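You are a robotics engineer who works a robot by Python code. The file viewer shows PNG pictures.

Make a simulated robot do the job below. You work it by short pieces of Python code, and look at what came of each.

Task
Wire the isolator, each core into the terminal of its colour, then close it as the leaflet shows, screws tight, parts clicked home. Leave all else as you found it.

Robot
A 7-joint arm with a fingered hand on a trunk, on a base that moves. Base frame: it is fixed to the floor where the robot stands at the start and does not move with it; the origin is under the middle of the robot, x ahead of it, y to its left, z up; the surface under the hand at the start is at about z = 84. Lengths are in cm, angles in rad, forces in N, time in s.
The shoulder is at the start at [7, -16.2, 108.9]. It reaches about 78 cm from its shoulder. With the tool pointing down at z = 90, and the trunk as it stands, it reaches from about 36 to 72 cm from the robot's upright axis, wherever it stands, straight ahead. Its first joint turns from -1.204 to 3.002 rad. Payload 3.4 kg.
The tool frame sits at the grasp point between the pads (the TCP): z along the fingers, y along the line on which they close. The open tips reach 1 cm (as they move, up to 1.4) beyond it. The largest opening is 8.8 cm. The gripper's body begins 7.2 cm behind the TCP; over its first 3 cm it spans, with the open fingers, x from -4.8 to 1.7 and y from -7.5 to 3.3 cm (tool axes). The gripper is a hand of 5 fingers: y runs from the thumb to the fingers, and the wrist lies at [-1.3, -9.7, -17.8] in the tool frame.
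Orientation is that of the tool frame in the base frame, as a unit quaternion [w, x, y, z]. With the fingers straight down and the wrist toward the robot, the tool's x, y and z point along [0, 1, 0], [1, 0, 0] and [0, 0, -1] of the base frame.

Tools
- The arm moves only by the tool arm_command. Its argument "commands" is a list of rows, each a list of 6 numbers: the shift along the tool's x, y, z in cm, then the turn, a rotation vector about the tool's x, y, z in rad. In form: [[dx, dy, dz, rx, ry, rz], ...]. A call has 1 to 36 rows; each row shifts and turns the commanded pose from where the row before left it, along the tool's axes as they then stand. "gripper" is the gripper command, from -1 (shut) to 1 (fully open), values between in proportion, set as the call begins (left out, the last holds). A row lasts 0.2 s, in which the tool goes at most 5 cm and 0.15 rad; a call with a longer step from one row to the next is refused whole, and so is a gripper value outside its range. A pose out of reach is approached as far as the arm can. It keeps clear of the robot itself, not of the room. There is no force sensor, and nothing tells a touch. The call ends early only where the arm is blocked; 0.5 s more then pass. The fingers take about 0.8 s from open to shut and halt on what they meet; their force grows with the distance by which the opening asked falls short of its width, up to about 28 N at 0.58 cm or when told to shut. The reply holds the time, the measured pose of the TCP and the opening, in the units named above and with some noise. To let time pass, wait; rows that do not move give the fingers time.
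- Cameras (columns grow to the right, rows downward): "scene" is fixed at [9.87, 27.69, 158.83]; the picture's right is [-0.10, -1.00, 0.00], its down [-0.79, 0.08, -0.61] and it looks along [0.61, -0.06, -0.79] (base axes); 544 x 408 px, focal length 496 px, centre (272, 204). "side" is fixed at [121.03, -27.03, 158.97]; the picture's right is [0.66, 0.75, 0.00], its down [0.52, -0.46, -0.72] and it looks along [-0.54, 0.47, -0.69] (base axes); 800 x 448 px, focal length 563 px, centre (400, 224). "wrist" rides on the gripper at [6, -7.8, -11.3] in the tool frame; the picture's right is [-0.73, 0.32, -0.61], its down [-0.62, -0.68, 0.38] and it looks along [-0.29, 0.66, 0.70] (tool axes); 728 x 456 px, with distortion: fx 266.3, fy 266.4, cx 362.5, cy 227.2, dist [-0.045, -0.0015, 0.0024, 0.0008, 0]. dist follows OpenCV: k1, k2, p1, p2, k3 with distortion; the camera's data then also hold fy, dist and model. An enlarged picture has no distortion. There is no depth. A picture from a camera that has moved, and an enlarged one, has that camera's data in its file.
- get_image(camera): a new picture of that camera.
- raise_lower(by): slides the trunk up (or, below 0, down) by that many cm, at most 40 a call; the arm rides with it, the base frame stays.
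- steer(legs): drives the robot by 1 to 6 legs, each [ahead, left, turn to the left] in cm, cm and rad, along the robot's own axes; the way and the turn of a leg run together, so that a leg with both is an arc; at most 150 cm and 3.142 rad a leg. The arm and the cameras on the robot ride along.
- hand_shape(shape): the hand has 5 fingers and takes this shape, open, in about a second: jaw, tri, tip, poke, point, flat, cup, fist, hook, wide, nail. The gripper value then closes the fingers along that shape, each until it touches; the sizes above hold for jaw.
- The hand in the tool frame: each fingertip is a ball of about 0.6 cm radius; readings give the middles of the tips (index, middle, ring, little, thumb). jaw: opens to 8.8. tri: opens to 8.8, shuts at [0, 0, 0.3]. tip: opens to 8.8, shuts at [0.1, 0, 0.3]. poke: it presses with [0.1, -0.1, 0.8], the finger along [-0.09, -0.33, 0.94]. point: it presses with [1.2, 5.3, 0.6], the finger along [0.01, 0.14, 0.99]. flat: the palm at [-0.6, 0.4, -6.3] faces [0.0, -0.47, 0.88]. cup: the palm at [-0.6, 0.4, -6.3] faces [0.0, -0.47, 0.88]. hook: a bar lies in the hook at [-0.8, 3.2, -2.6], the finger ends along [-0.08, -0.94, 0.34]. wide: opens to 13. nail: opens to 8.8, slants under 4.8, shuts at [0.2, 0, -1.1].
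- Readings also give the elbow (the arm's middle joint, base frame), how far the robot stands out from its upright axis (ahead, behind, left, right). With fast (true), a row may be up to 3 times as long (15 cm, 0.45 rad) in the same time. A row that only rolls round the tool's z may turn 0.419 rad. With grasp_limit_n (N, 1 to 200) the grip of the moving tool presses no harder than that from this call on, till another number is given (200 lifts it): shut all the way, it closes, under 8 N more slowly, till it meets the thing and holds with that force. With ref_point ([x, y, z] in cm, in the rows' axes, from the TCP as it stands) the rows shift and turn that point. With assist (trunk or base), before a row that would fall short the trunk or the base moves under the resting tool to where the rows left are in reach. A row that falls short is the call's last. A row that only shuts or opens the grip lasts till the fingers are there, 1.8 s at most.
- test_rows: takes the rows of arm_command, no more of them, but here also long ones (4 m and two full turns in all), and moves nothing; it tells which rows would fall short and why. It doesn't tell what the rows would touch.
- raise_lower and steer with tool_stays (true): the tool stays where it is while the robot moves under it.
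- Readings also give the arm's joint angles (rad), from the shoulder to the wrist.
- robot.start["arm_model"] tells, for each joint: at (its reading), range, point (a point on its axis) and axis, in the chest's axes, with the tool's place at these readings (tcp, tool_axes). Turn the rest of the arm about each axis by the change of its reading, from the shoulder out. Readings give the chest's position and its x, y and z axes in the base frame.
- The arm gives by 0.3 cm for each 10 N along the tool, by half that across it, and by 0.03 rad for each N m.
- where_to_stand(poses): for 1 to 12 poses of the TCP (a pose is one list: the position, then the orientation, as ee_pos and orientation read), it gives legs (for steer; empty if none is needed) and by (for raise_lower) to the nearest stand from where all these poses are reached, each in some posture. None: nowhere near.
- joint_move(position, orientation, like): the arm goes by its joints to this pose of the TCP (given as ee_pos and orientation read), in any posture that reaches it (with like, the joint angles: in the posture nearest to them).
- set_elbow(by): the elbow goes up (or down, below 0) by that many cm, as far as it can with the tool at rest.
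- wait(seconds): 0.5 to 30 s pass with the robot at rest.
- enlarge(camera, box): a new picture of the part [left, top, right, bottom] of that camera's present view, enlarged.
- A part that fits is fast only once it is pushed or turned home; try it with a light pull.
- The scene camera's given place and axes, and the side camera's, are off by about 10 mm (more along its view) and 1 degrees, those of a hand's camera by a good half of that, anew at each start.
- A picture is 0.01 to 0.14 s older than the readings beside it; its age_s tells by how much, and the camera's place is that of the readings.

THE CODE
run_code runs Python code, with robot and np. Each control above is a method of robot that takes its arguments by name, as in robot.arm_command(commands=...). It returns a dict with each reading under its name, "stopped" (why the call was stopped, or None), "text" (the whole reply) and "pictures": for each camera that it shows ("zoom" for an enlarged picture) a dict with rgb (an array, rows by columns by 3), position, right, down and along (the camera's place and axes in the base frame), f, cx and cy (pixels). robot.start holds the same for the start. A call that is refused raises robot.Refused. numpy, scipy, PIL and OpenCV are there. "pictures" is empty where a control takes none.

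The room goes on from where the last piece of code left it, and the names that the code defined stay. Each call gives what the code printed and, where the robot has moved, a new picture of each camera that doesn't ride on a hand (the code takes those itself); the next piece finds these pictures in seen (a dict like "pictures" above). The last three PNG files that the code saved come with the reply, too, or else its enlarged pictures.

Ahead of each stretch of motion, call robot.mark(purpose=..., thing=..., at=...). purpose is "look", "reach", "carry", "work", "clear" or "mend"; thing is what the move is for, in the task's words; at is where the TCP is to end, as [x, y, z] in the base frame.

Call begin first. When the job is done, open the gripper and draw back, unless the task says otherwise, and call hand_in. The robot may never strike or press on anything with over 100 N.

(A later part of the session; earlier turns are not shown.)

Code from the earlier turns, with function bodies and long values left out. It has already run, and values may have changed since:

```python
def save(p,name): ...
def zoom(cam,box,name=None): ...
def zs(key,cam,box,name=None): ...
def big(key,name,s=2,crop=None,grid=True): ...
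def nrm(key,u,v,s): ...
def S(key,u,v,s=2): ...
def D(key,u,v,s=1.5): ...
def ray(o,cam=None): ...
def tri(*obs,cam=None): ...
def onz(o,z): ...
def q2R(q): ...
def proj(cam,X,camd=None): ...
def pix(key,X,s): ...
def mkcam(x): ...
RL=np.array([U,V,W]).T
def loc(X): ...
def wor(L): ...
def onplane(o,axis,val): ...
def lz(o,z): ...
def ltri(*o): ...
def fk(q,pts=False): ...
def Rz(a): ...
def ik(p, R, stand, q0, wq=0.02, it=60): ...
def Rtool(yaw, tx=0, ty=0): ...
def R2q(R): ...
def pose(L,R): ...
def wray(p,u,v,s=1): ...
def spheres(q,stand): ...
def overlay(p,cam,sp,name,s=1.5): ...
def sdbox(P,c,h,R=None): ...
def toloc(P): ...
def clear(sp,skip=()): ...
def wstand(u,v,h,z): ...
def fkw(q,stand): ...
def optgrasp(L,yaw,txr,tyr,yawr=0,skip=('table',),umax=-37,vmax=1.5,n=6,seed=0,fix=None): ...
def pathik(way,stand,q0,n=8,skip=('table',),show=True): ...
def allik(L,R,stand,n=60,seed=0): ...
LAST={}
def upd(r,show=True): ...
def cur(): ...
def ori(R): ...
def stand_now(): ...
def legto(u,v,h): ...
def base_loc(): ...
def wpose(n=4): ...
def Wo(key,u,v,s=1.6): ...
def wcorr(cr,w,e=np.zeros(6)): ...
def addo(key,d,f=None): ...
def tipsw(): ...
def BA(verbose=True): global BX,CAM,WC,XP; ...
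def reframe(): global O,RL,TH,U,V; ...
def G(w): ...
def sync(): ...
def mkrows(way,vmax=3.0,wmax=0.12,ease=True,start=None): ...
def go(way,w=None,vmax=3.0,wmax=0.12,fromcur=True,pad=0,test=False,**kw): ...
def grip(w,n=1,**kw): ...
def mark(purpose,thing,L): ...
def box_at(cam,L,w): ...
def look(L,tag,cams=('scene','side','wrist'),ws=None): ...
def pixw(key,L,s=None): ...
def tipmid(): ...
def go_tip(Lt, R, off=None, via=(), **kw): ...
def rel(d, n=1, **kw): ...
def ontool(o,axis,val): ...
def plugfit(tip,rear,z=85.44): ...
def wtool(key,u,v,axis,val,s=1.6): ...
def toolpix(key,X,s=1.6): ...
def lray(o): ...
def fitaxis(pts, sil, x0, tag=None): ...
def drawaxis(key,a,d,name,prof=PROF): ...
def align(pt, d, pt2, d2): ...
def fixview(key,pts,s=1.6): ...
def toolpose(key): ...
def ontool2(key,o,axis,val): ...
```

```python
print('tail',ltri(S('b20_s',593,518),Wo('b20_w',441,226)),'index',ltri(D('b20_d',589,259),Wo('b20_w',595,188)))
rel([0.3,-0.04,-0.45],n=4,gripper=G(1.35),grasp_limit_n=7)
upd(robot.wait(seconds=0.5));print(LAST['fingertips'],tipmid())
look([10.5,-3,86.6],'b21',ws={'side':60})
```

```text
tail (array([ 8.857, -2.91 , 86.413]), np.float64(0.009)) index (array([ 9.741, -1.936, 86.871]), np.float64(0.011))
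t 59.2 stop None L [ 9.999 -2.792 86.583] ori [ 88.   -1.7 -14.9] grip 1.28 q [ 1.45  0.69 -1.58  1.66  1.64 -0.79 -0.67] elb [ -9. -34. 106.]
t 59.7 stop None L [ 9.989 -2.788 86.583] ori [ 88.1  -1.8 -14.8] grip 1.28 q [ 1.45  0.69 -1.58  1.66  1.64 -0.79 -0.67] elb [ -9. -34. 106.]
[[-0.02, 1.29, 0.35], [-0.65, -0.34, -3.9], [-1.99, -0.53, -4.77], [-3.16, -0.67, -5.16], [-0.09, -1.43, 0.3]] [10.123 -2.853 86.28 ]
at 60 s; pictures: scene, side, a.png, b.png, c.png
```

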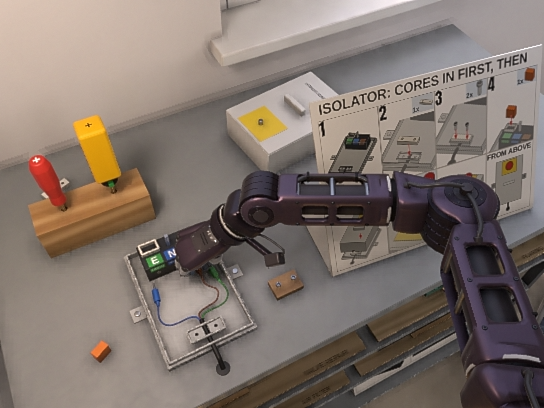

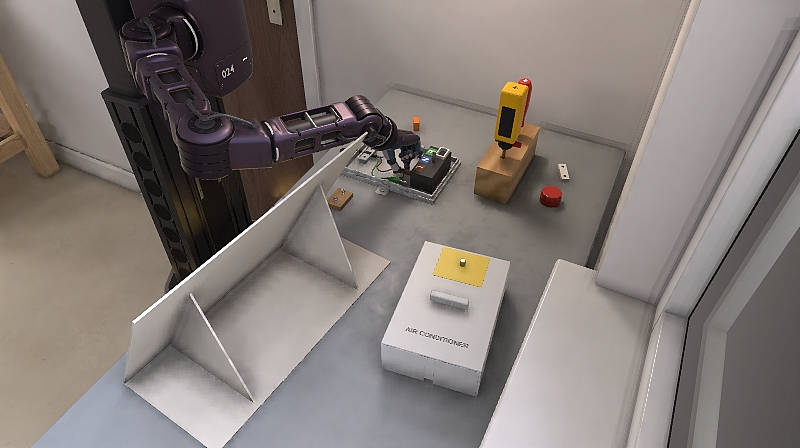

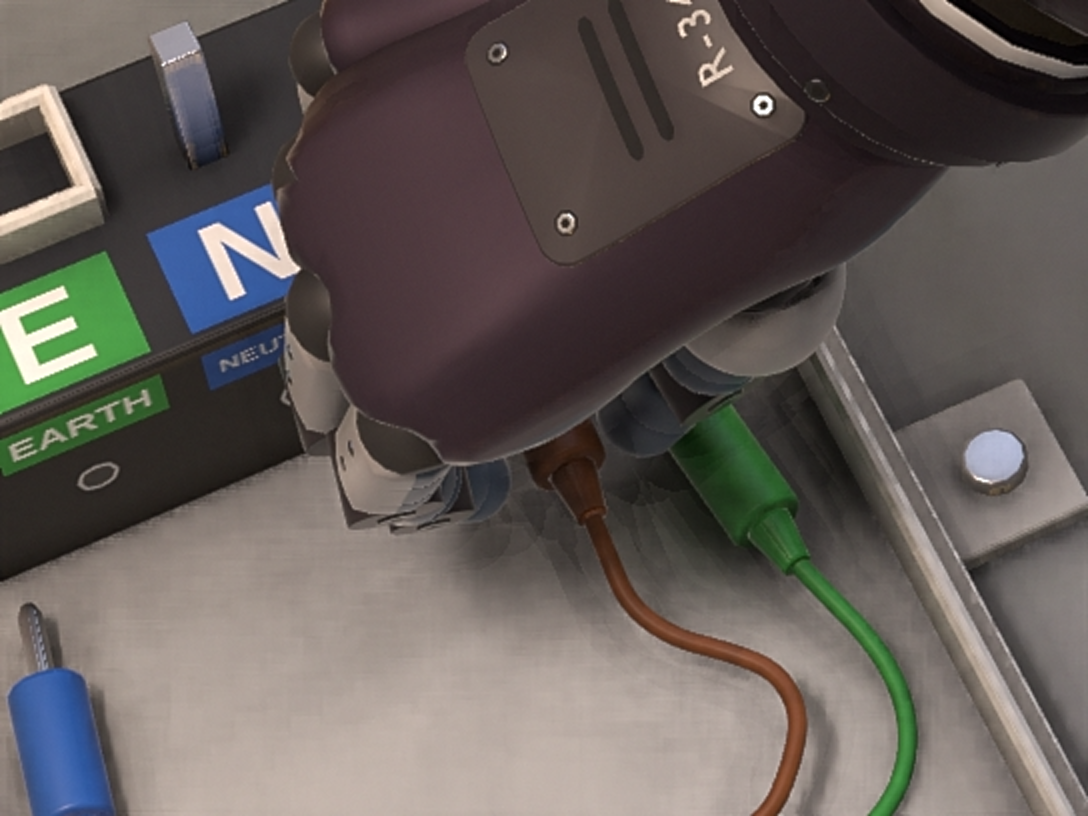

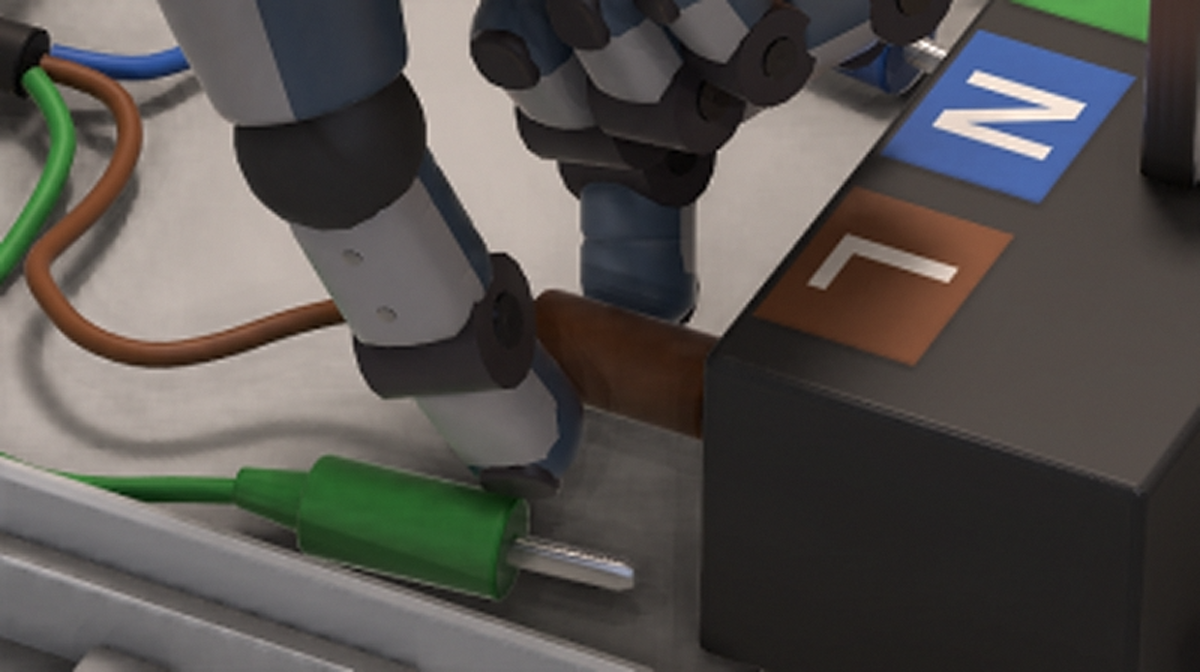

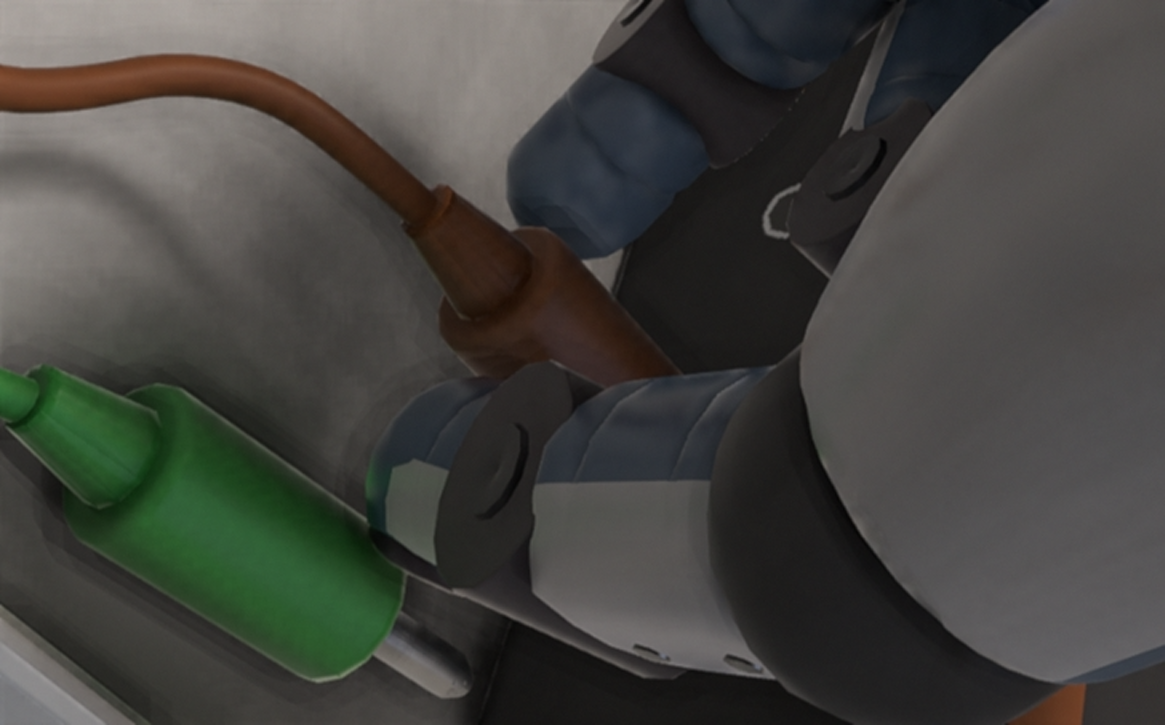

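```python
print('tail',ltri(S('b21_s',594,516),Wo('b21_w',428,211)),'index',ltri(D('b21_d',640,275),Wo('b21_w',585,181)),'thumb',ltri(S('b21_s',640,415),Wo('b21_w',462,470)))
rel([0,-0.1,0.05],n=1)
grip(0,n=3,grasp_limit_n=7)
grip(0,n=2,grasp_limit_n=15)
look([10.5,-3,86.6],'b22',ws={'side':60})
```

```text
tail (array([ 8.825, -2.92 , 86.387]), np.float64(0.054)) index (array([10.1  , -1.5  , 86.412]), np.float64(0.073)) thumb (array([10.096, -4.134, 86.244]), np.float64(0.066))
t 60.3 stop None L [10.064 -3.003 86.663] ori [ 88.1  -1.8 -14.8] grip 1.28 q [ 1.45  0.69 -1.58  1.66  1.64 -0.79 -0.67] elb [-10. -34. 106.]
t 61.6 stop None L [10.086 -3.001 86.643] ori [ 88.1  -1.8 -14.8] grip 0.71 q [ 1.44  0.69 -1.58  1.66  1.64 -0.79 -0.67] elb [-10. -34. 106.]
tips [[10.13, -2.12, 86.32], [10.2, -3.97, 86.44]] [0.07, 0.87, 0.34] [-0.1, -0.97, 0.2]
t 62.3 stop None L [10.092 -3.014 86.643] ori [ 88.   -1.8 -14.8] grip 0.49 q [ 1.45  0.69 -1.58  1.66  1.64 -0.79 -0.67] elb [-10. -34. 106.]
tips [[10.06, -2.21, 86.42], [10.09, -3.95, 86.46]] [0.12, 0.8, 0.22] [0.01, -0.94, 0.16]
at 62 s; pictures: scene, side, a.png, b.png, c.png
```

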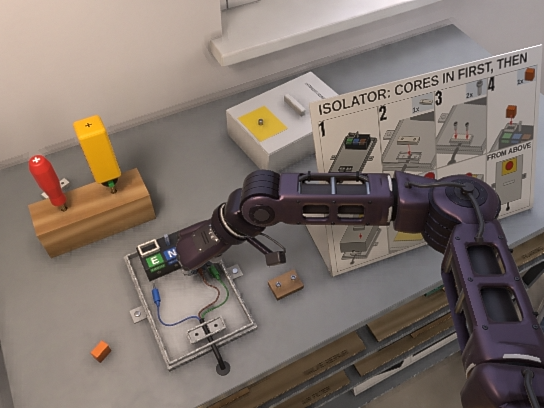

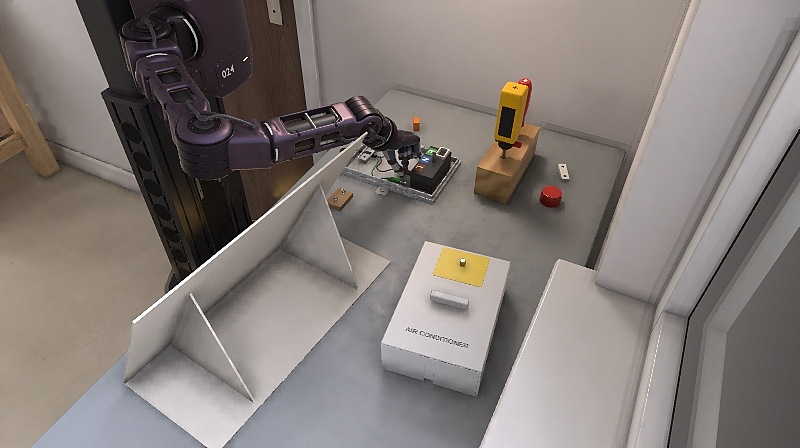

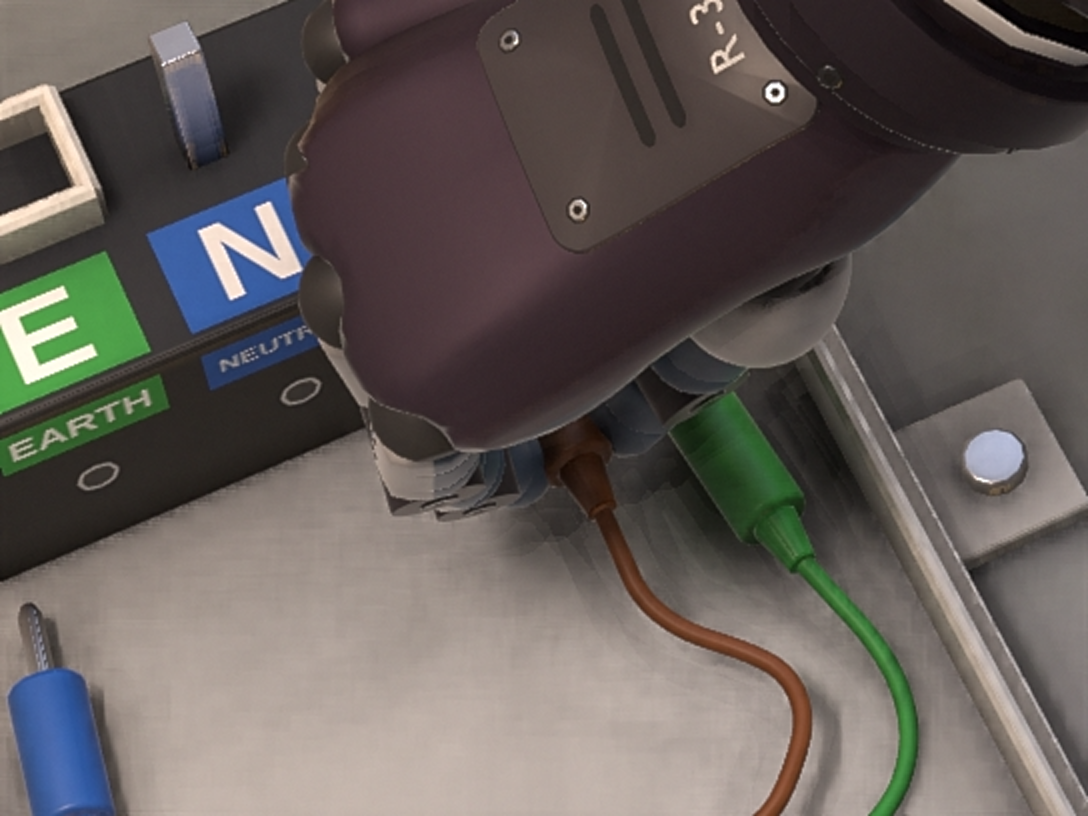

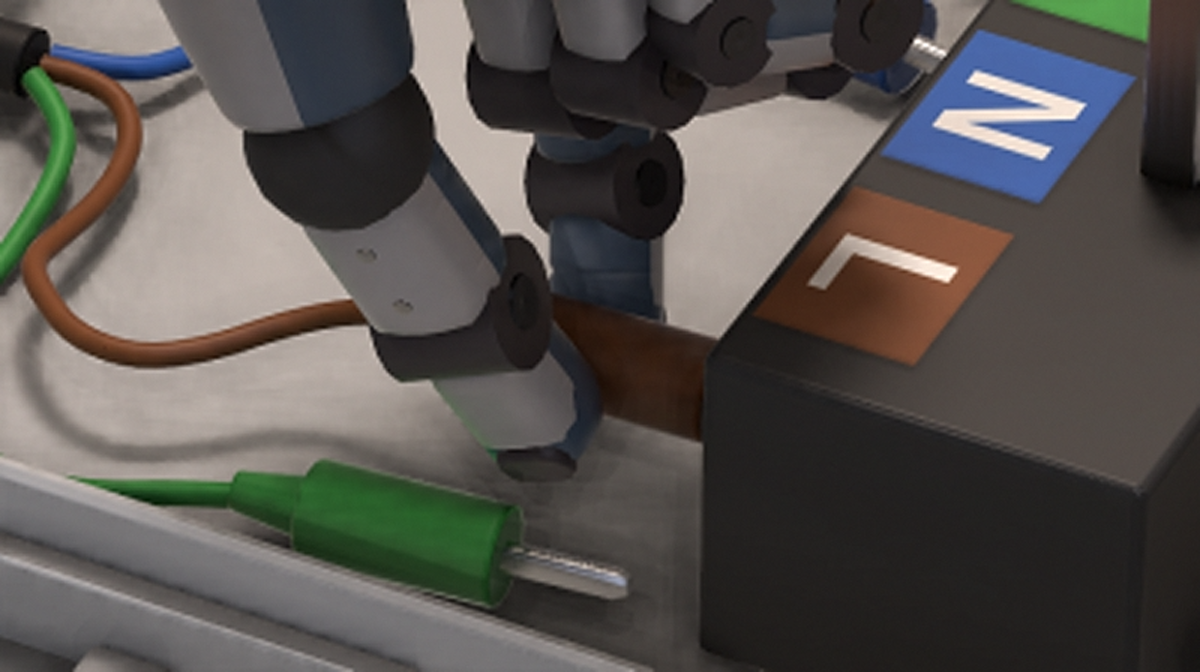

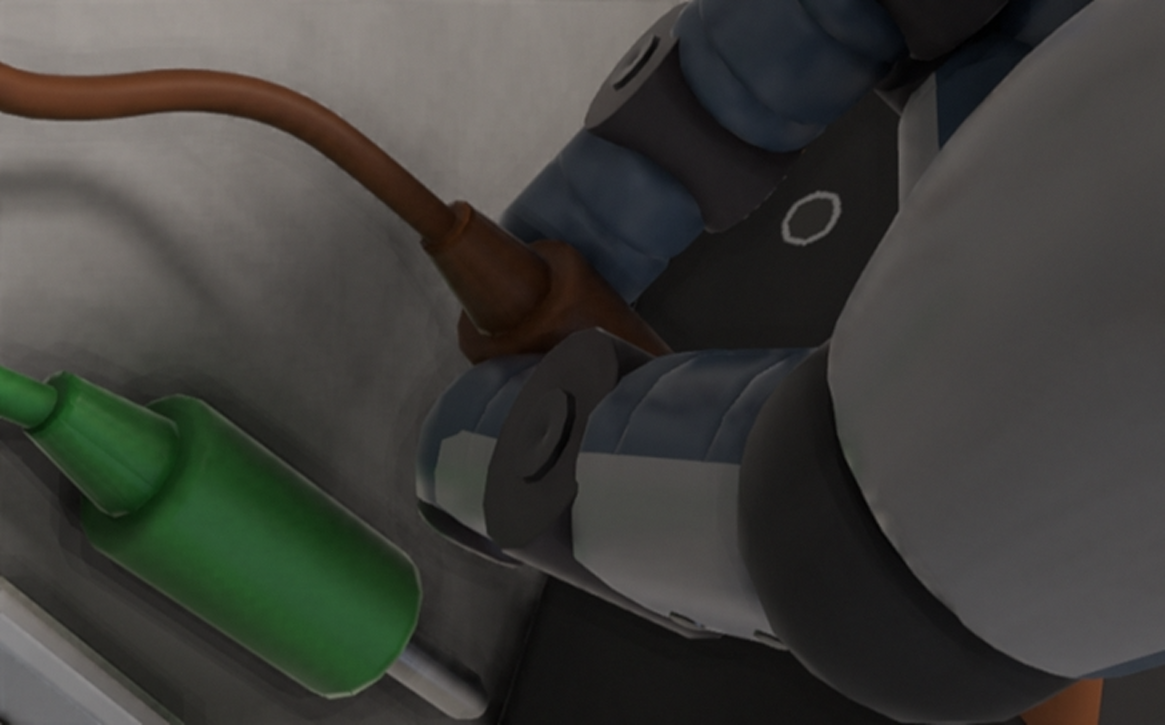

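```python
print('tail',ltri(S('b22_s',603,512),Wo('b22_w',446,226)))
def relpath(pts,**kw):
    p,R=cur();pts=np.vstack([np.zeros(3),pts]);dv=np.diff(pts,axis=0)@RL.T@R
    return upd(robot.arm_command(commands=[[float(x) for x in v]+[0.,0.,0.] for v in dv],**kw))
def wig(du,dv,dz,n=8,amp=0.1,turns=2):
    t=np.linspace(0,1,n+1)[1:];env=np.minimum(1,np.minimum(t*n/1.5,(1-t)*n/1.5))
    return np.c_[du*np.minimum(1,t*1.4),dv*t+amp*env*np.sin(2*np.pi*turns*t),dz*t+amp*env*np.cos(2*np.pi*turns*t)]
relpath(wig(0.6,0.04,0.05,n=8))
print(LAST['fingertips'],tipmid())
look([10.5,-3,86.6],'b23',ws={'side':60})
```

```text
tail (array([ 8.81 , -3.053, 86.57 ]), np.float64(0.023))
t 64.0 stop None L [10.414 -2.886 86.673] ori [ 88.1  -1.6 -14.7] grip 0.48 q [ 1.45  0.68 -1.59  1.63  1.66 -0.78 -0.7 ] elb [ -9. -33. 106.]
[[0.12, 0.8, 0.22], [-0.73, -0.01, -4.86], [-2.15, -0.48, -5.39], [-3.13, -0.48, -5.94], [0.08, -0.94, 0.2]] [10.368 -2.948 86.442]
at 64 s; pictures: scene, side, a.png, b.png, c.png
```

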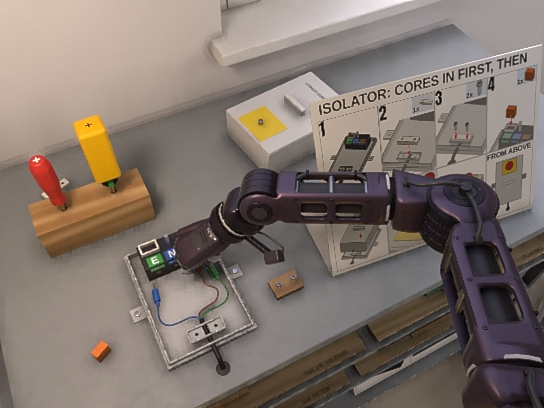

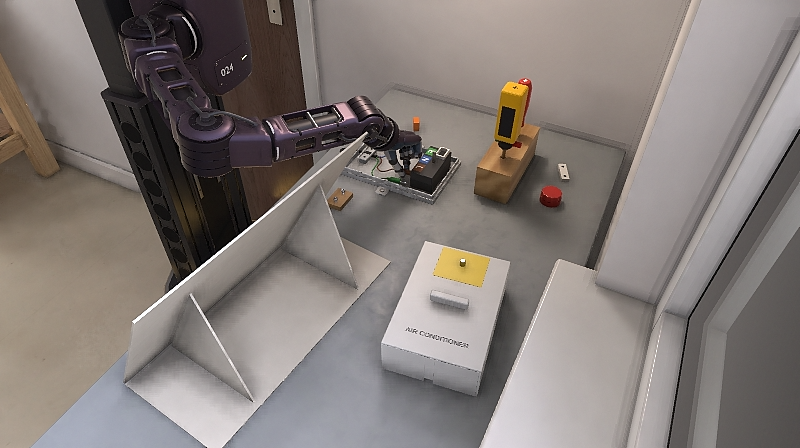

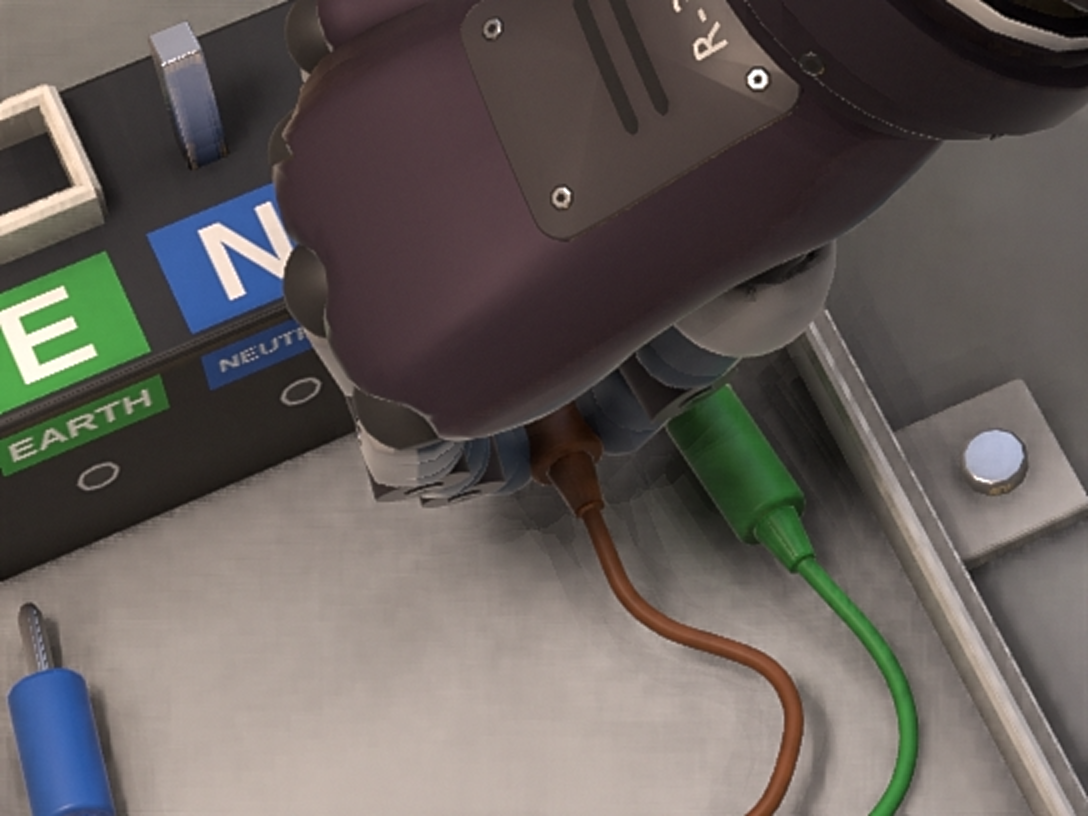

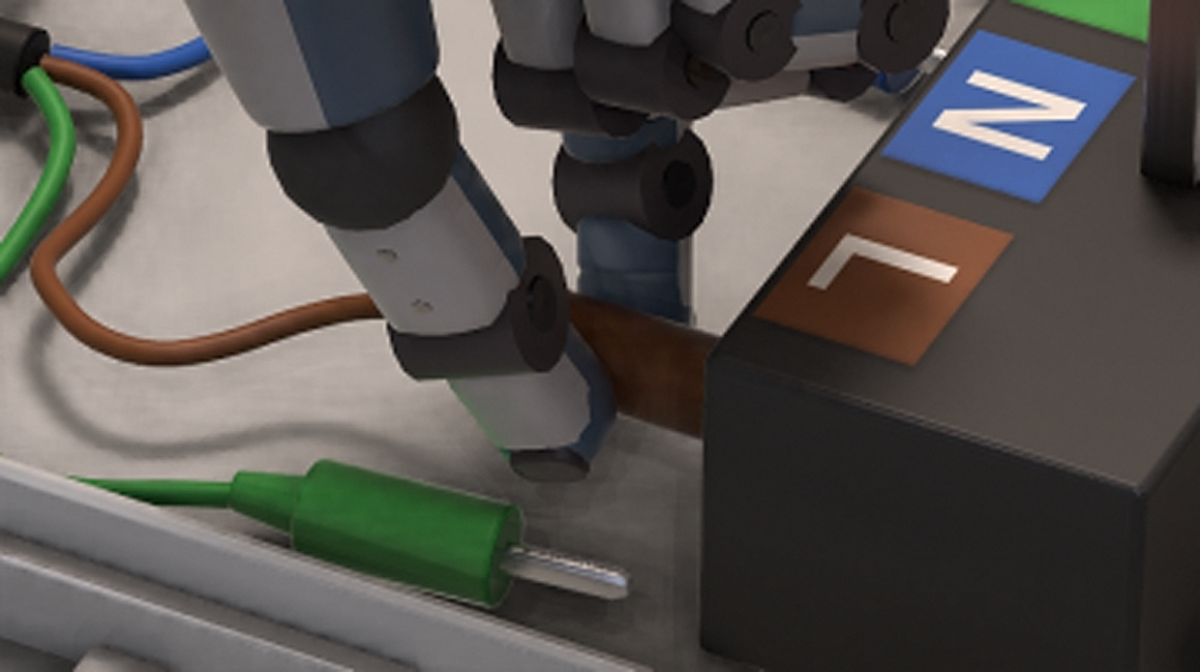

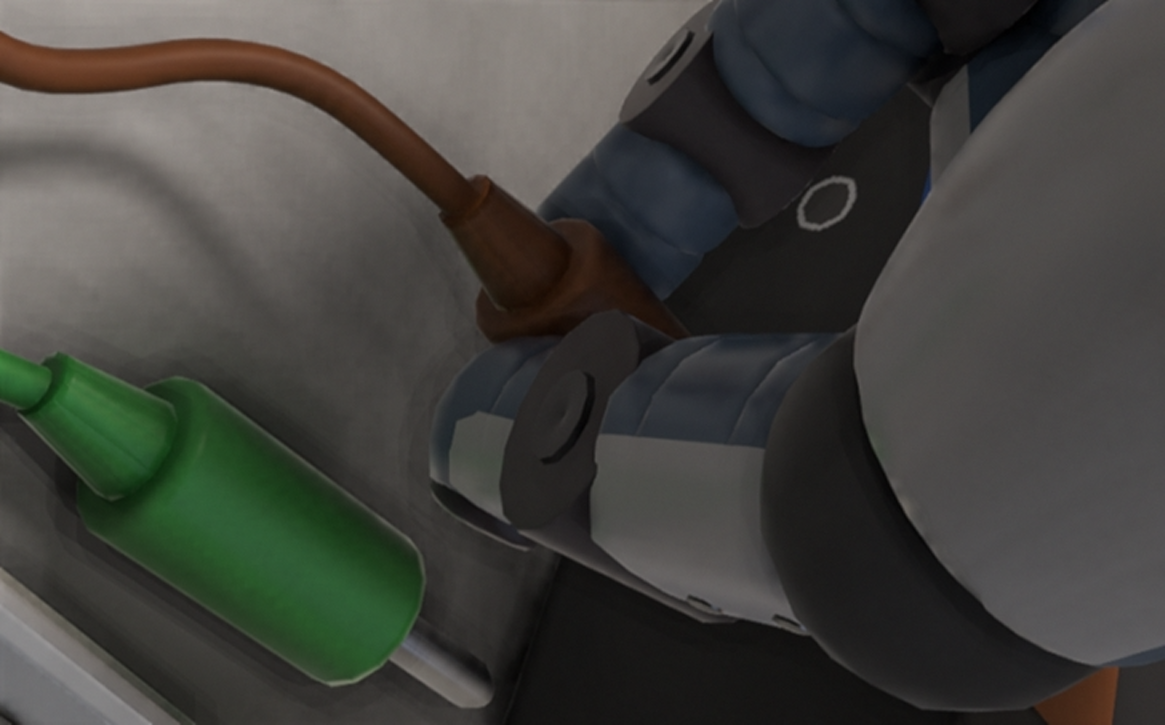

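```python
print('tail',ltri(S('b23_s',590,510),Wo('b23_w',465,201)))
rel([-0.95,0,0],n=4)
print(LAST['fingertips'],tipmid())
look([10.5,-3,86.6],'b24',ws={'side':60})
```

```text
tail (array([ 8.821, -2.88 , 86.696]), np.float64(0.003))
t 65.3 stop None L [ 9.747 -2.906 86.693] ori [ 88.   -1.8 -14.9] grip 0.51 q [ 1.45  0.7  -1.6   1.68  1.63 -0.78 -0.65] elb [-10. -34. 106.]
[[0.12, 0.8, 0.22], [-0.73, -0.01, -4.86], [-2.15, -0.48, -5.39], [-3.13, -0.48, -5.94], [0.04, -0.83, 0.19]] [ 9.722 -2.913 86.474]
at 65 s; pictures: scene, side, a.png, b.png, c.png
```

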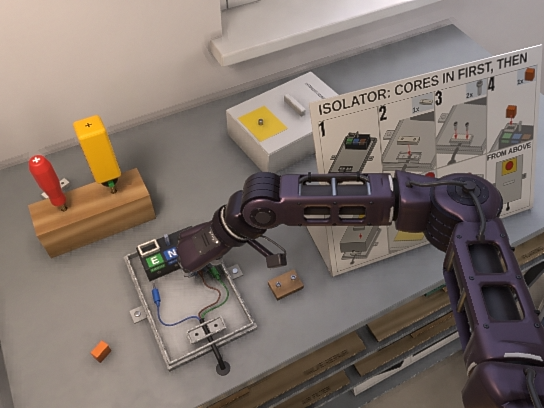

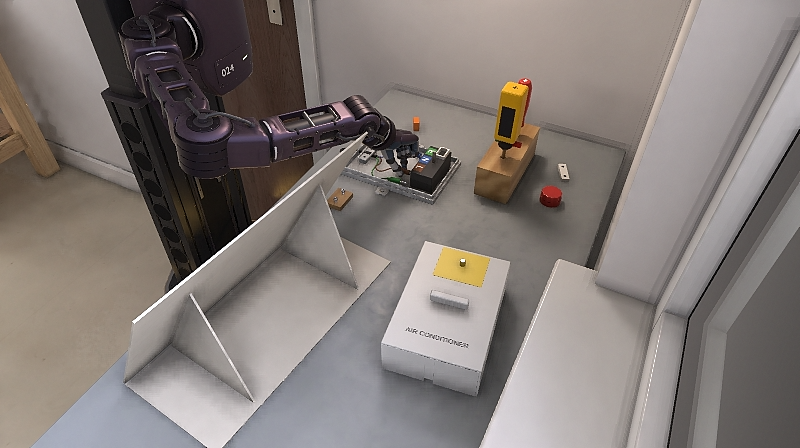

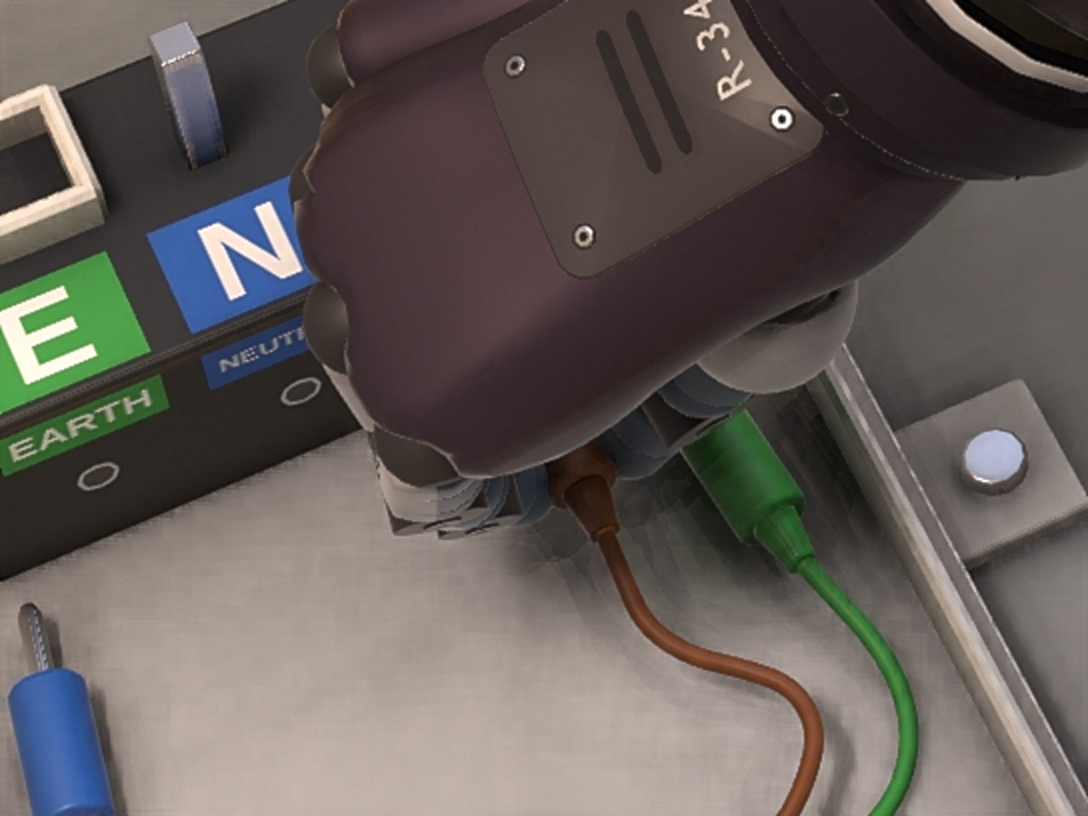

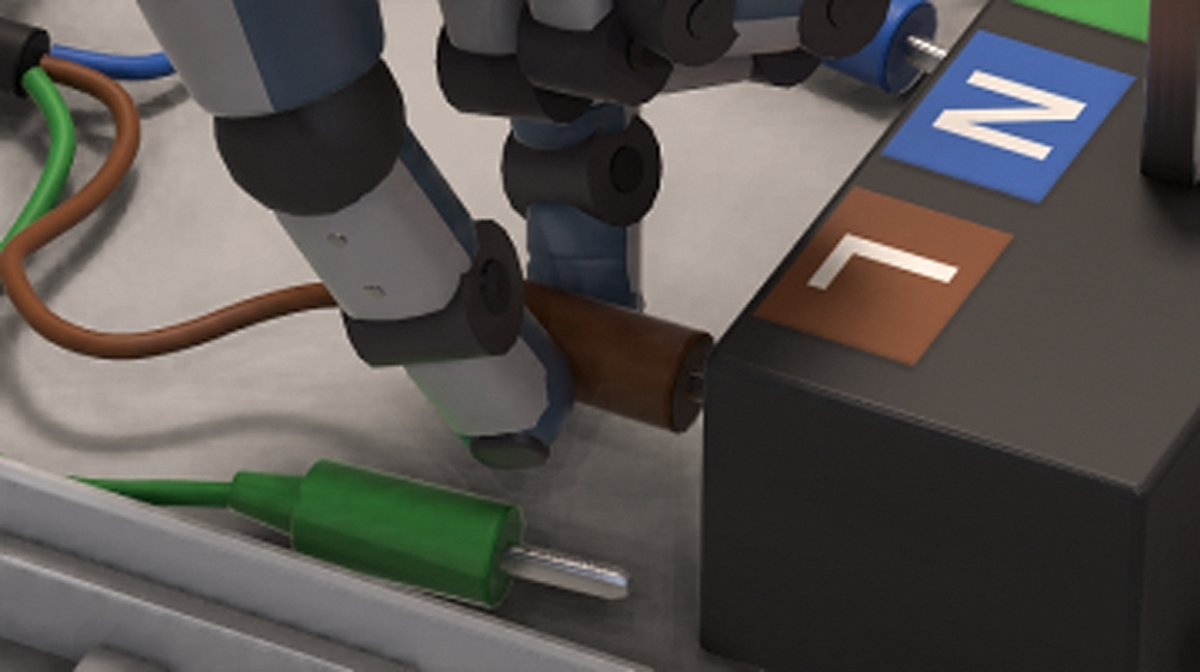

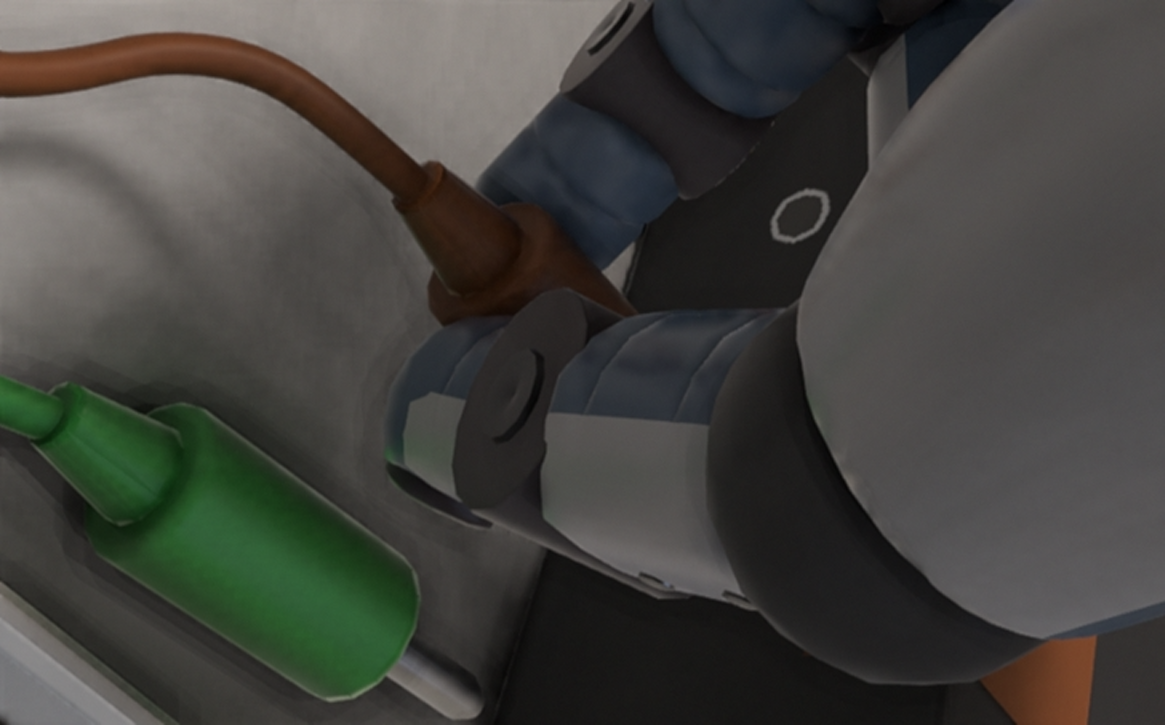

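```python
t,e=ltri(S('b24_s',606,535),Wo('b24_w',418,187));print('tail',t,e)
a,d=fitaxis([(0,S('b24_s',606,535)),(0,Wo('b24_w',418,187)),(0.87,Wo('b24_w',489,260)),(0.87,S('b24_s',581,482)),(2.97,D('b24_d',694,383))],
 [(0.53,D('b24_d',*p)) for p in[(540,283),(700,331),(578,404),(678,432)]]+[(0.53,Wo('b24_w',*p)) for p in[(556,218),(628,303),(437,318)]],[8.4,-3,86.6,0,0.0])
rel([0.75,-3.0-t[1],86.66-t[2]],n=4,gripper=-1,grasp_limit_n=24)
print(LAST['fingertips'],tipmid())
look([10.5,-3,86.6],'b25',ws={'side':60})
```

```text
tail [ 8.438 -2.944 86.547] 0.005
rear [ 8.452 -2.944 86.552] tip [12.782 -2.871 86.528] yaw,pitch [ 1.  -0.3] sd [1.4 1.5] res 0.046
t 66.5 stop None L [10.337 -2.995 86.733] ori [ 88.2  -1.7 -14.8] grip 0.43 q [ 1.44  0.69 -1.58  1.64  1.66 -0.79 -0.69] elb [-10. -34. 106.]
[[0.12, 0.8, 0.22], [-0.73, -0.01, -4.86], [-2.15, -0.48, -5.39], [-3.13, -0.48, -5.94], [0.01, -0.88, 0.2]] [10.327 -3.029 86.512]
at 66 s; pictures: scene, side, a.png, b.png, c.png
```

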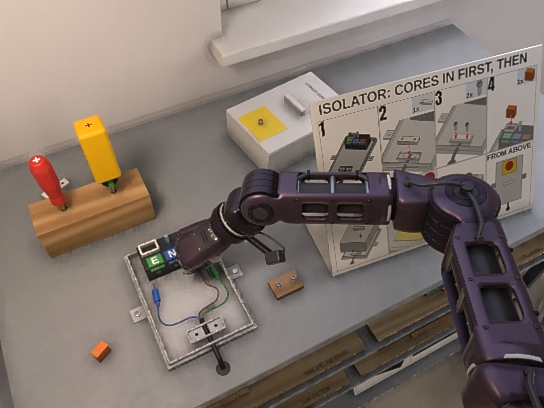

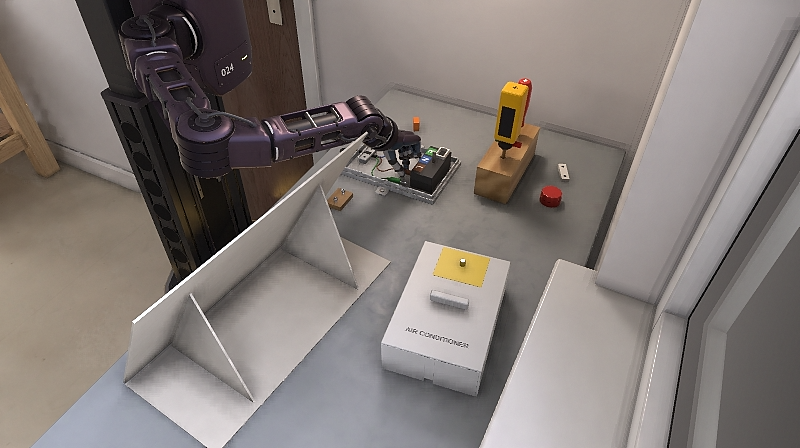

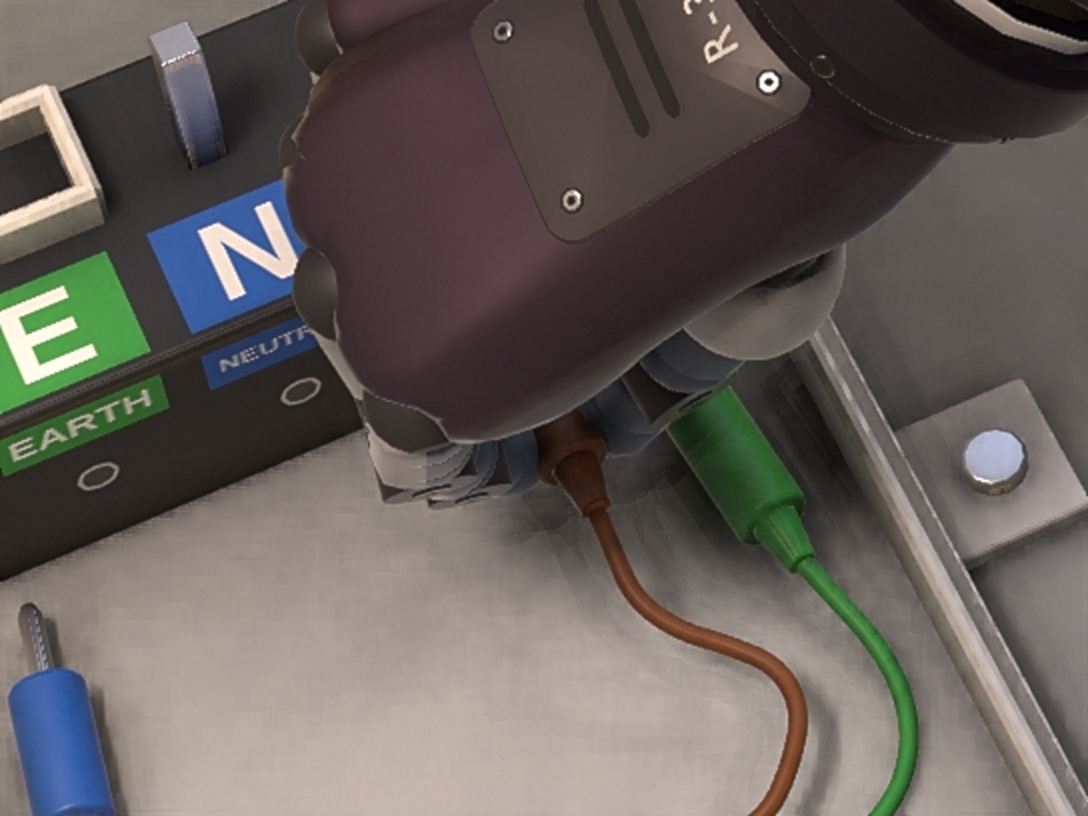

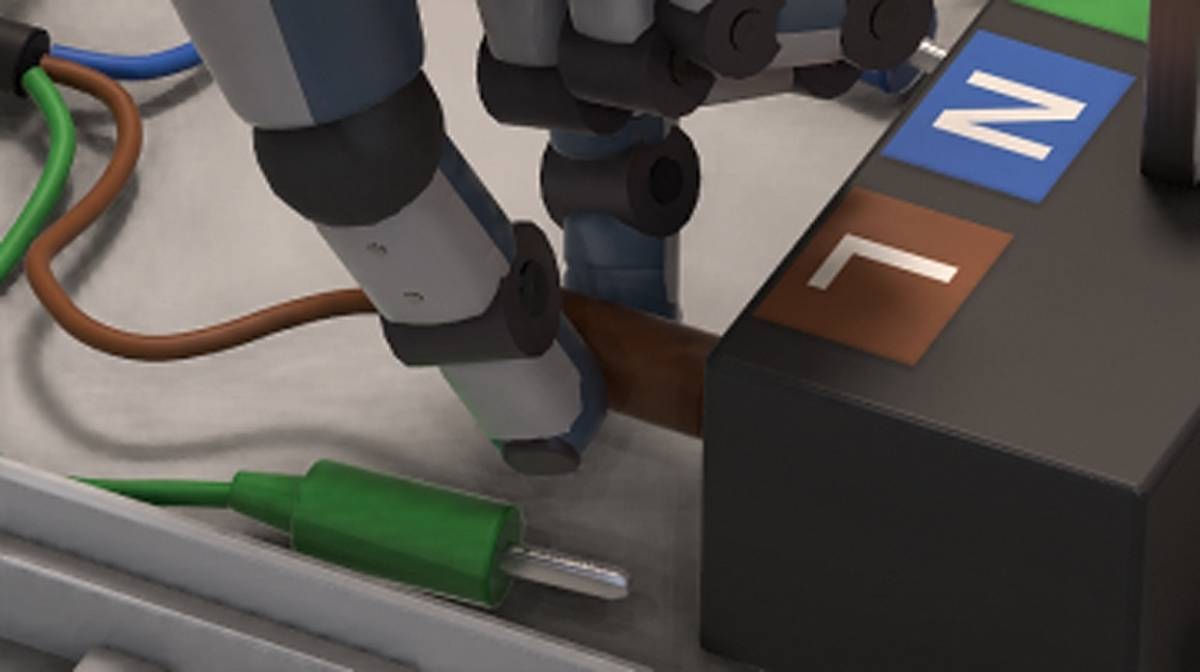

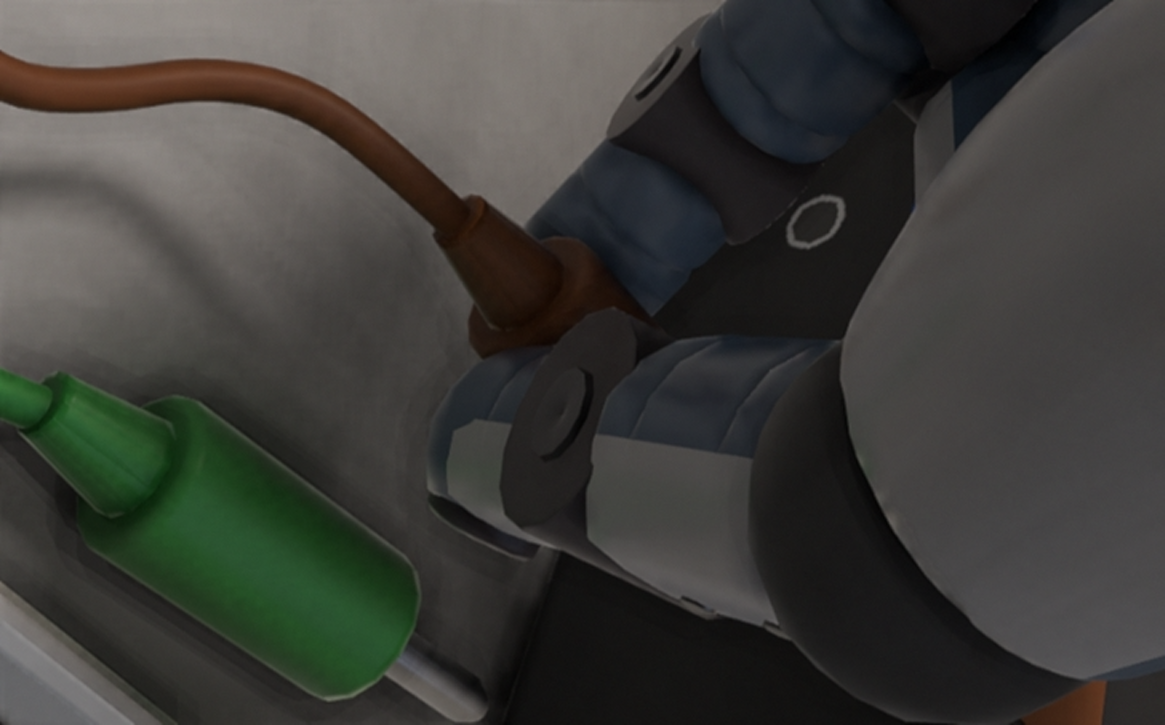

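```python
t,e=ltri(S('b25_s',597,511),Wo('b25_w',460,221));print('tail',t,e)
rel([0.6,0,0],n=3)
upd(robot.wait(seconds=0.5))
print(LAST['fingertips'],tipmid())
look([10.5,-3,86.6],'b26',ws={'side':60})
```

```text
tail [ 8.833 -2.978 86.611] 0.017
t 67.4 stop None L [10.59  -2.904 86.803] ori [ 88.2  -1.8 -14.7] grip 0.44 q [ 1.44  0.67 -1.58  1.61  1.67 -0.8  -0.71] elb [ -9. -33. 106.]
t 67.9 stop None L [10.603 -2.899 86.793] ori [ 88.2  -1.8 -14.6] grip 0.44 q [ 1.44  0.67 -1.58  1.61  1.68 -0.8  -0.72] elb [ -9. -33. 106.]
[[0.12, 0.8, 0.22], [-0.73, -0.01, -4.86], [-2.15, -0.48, -5.39], [-3.13, -0.48, -5.94], [0.19, -0.81, 0.17]] [10.502 -2.893 86.565]
at 68 s; pictures: scene, side, a.png, b.png, c.png
```

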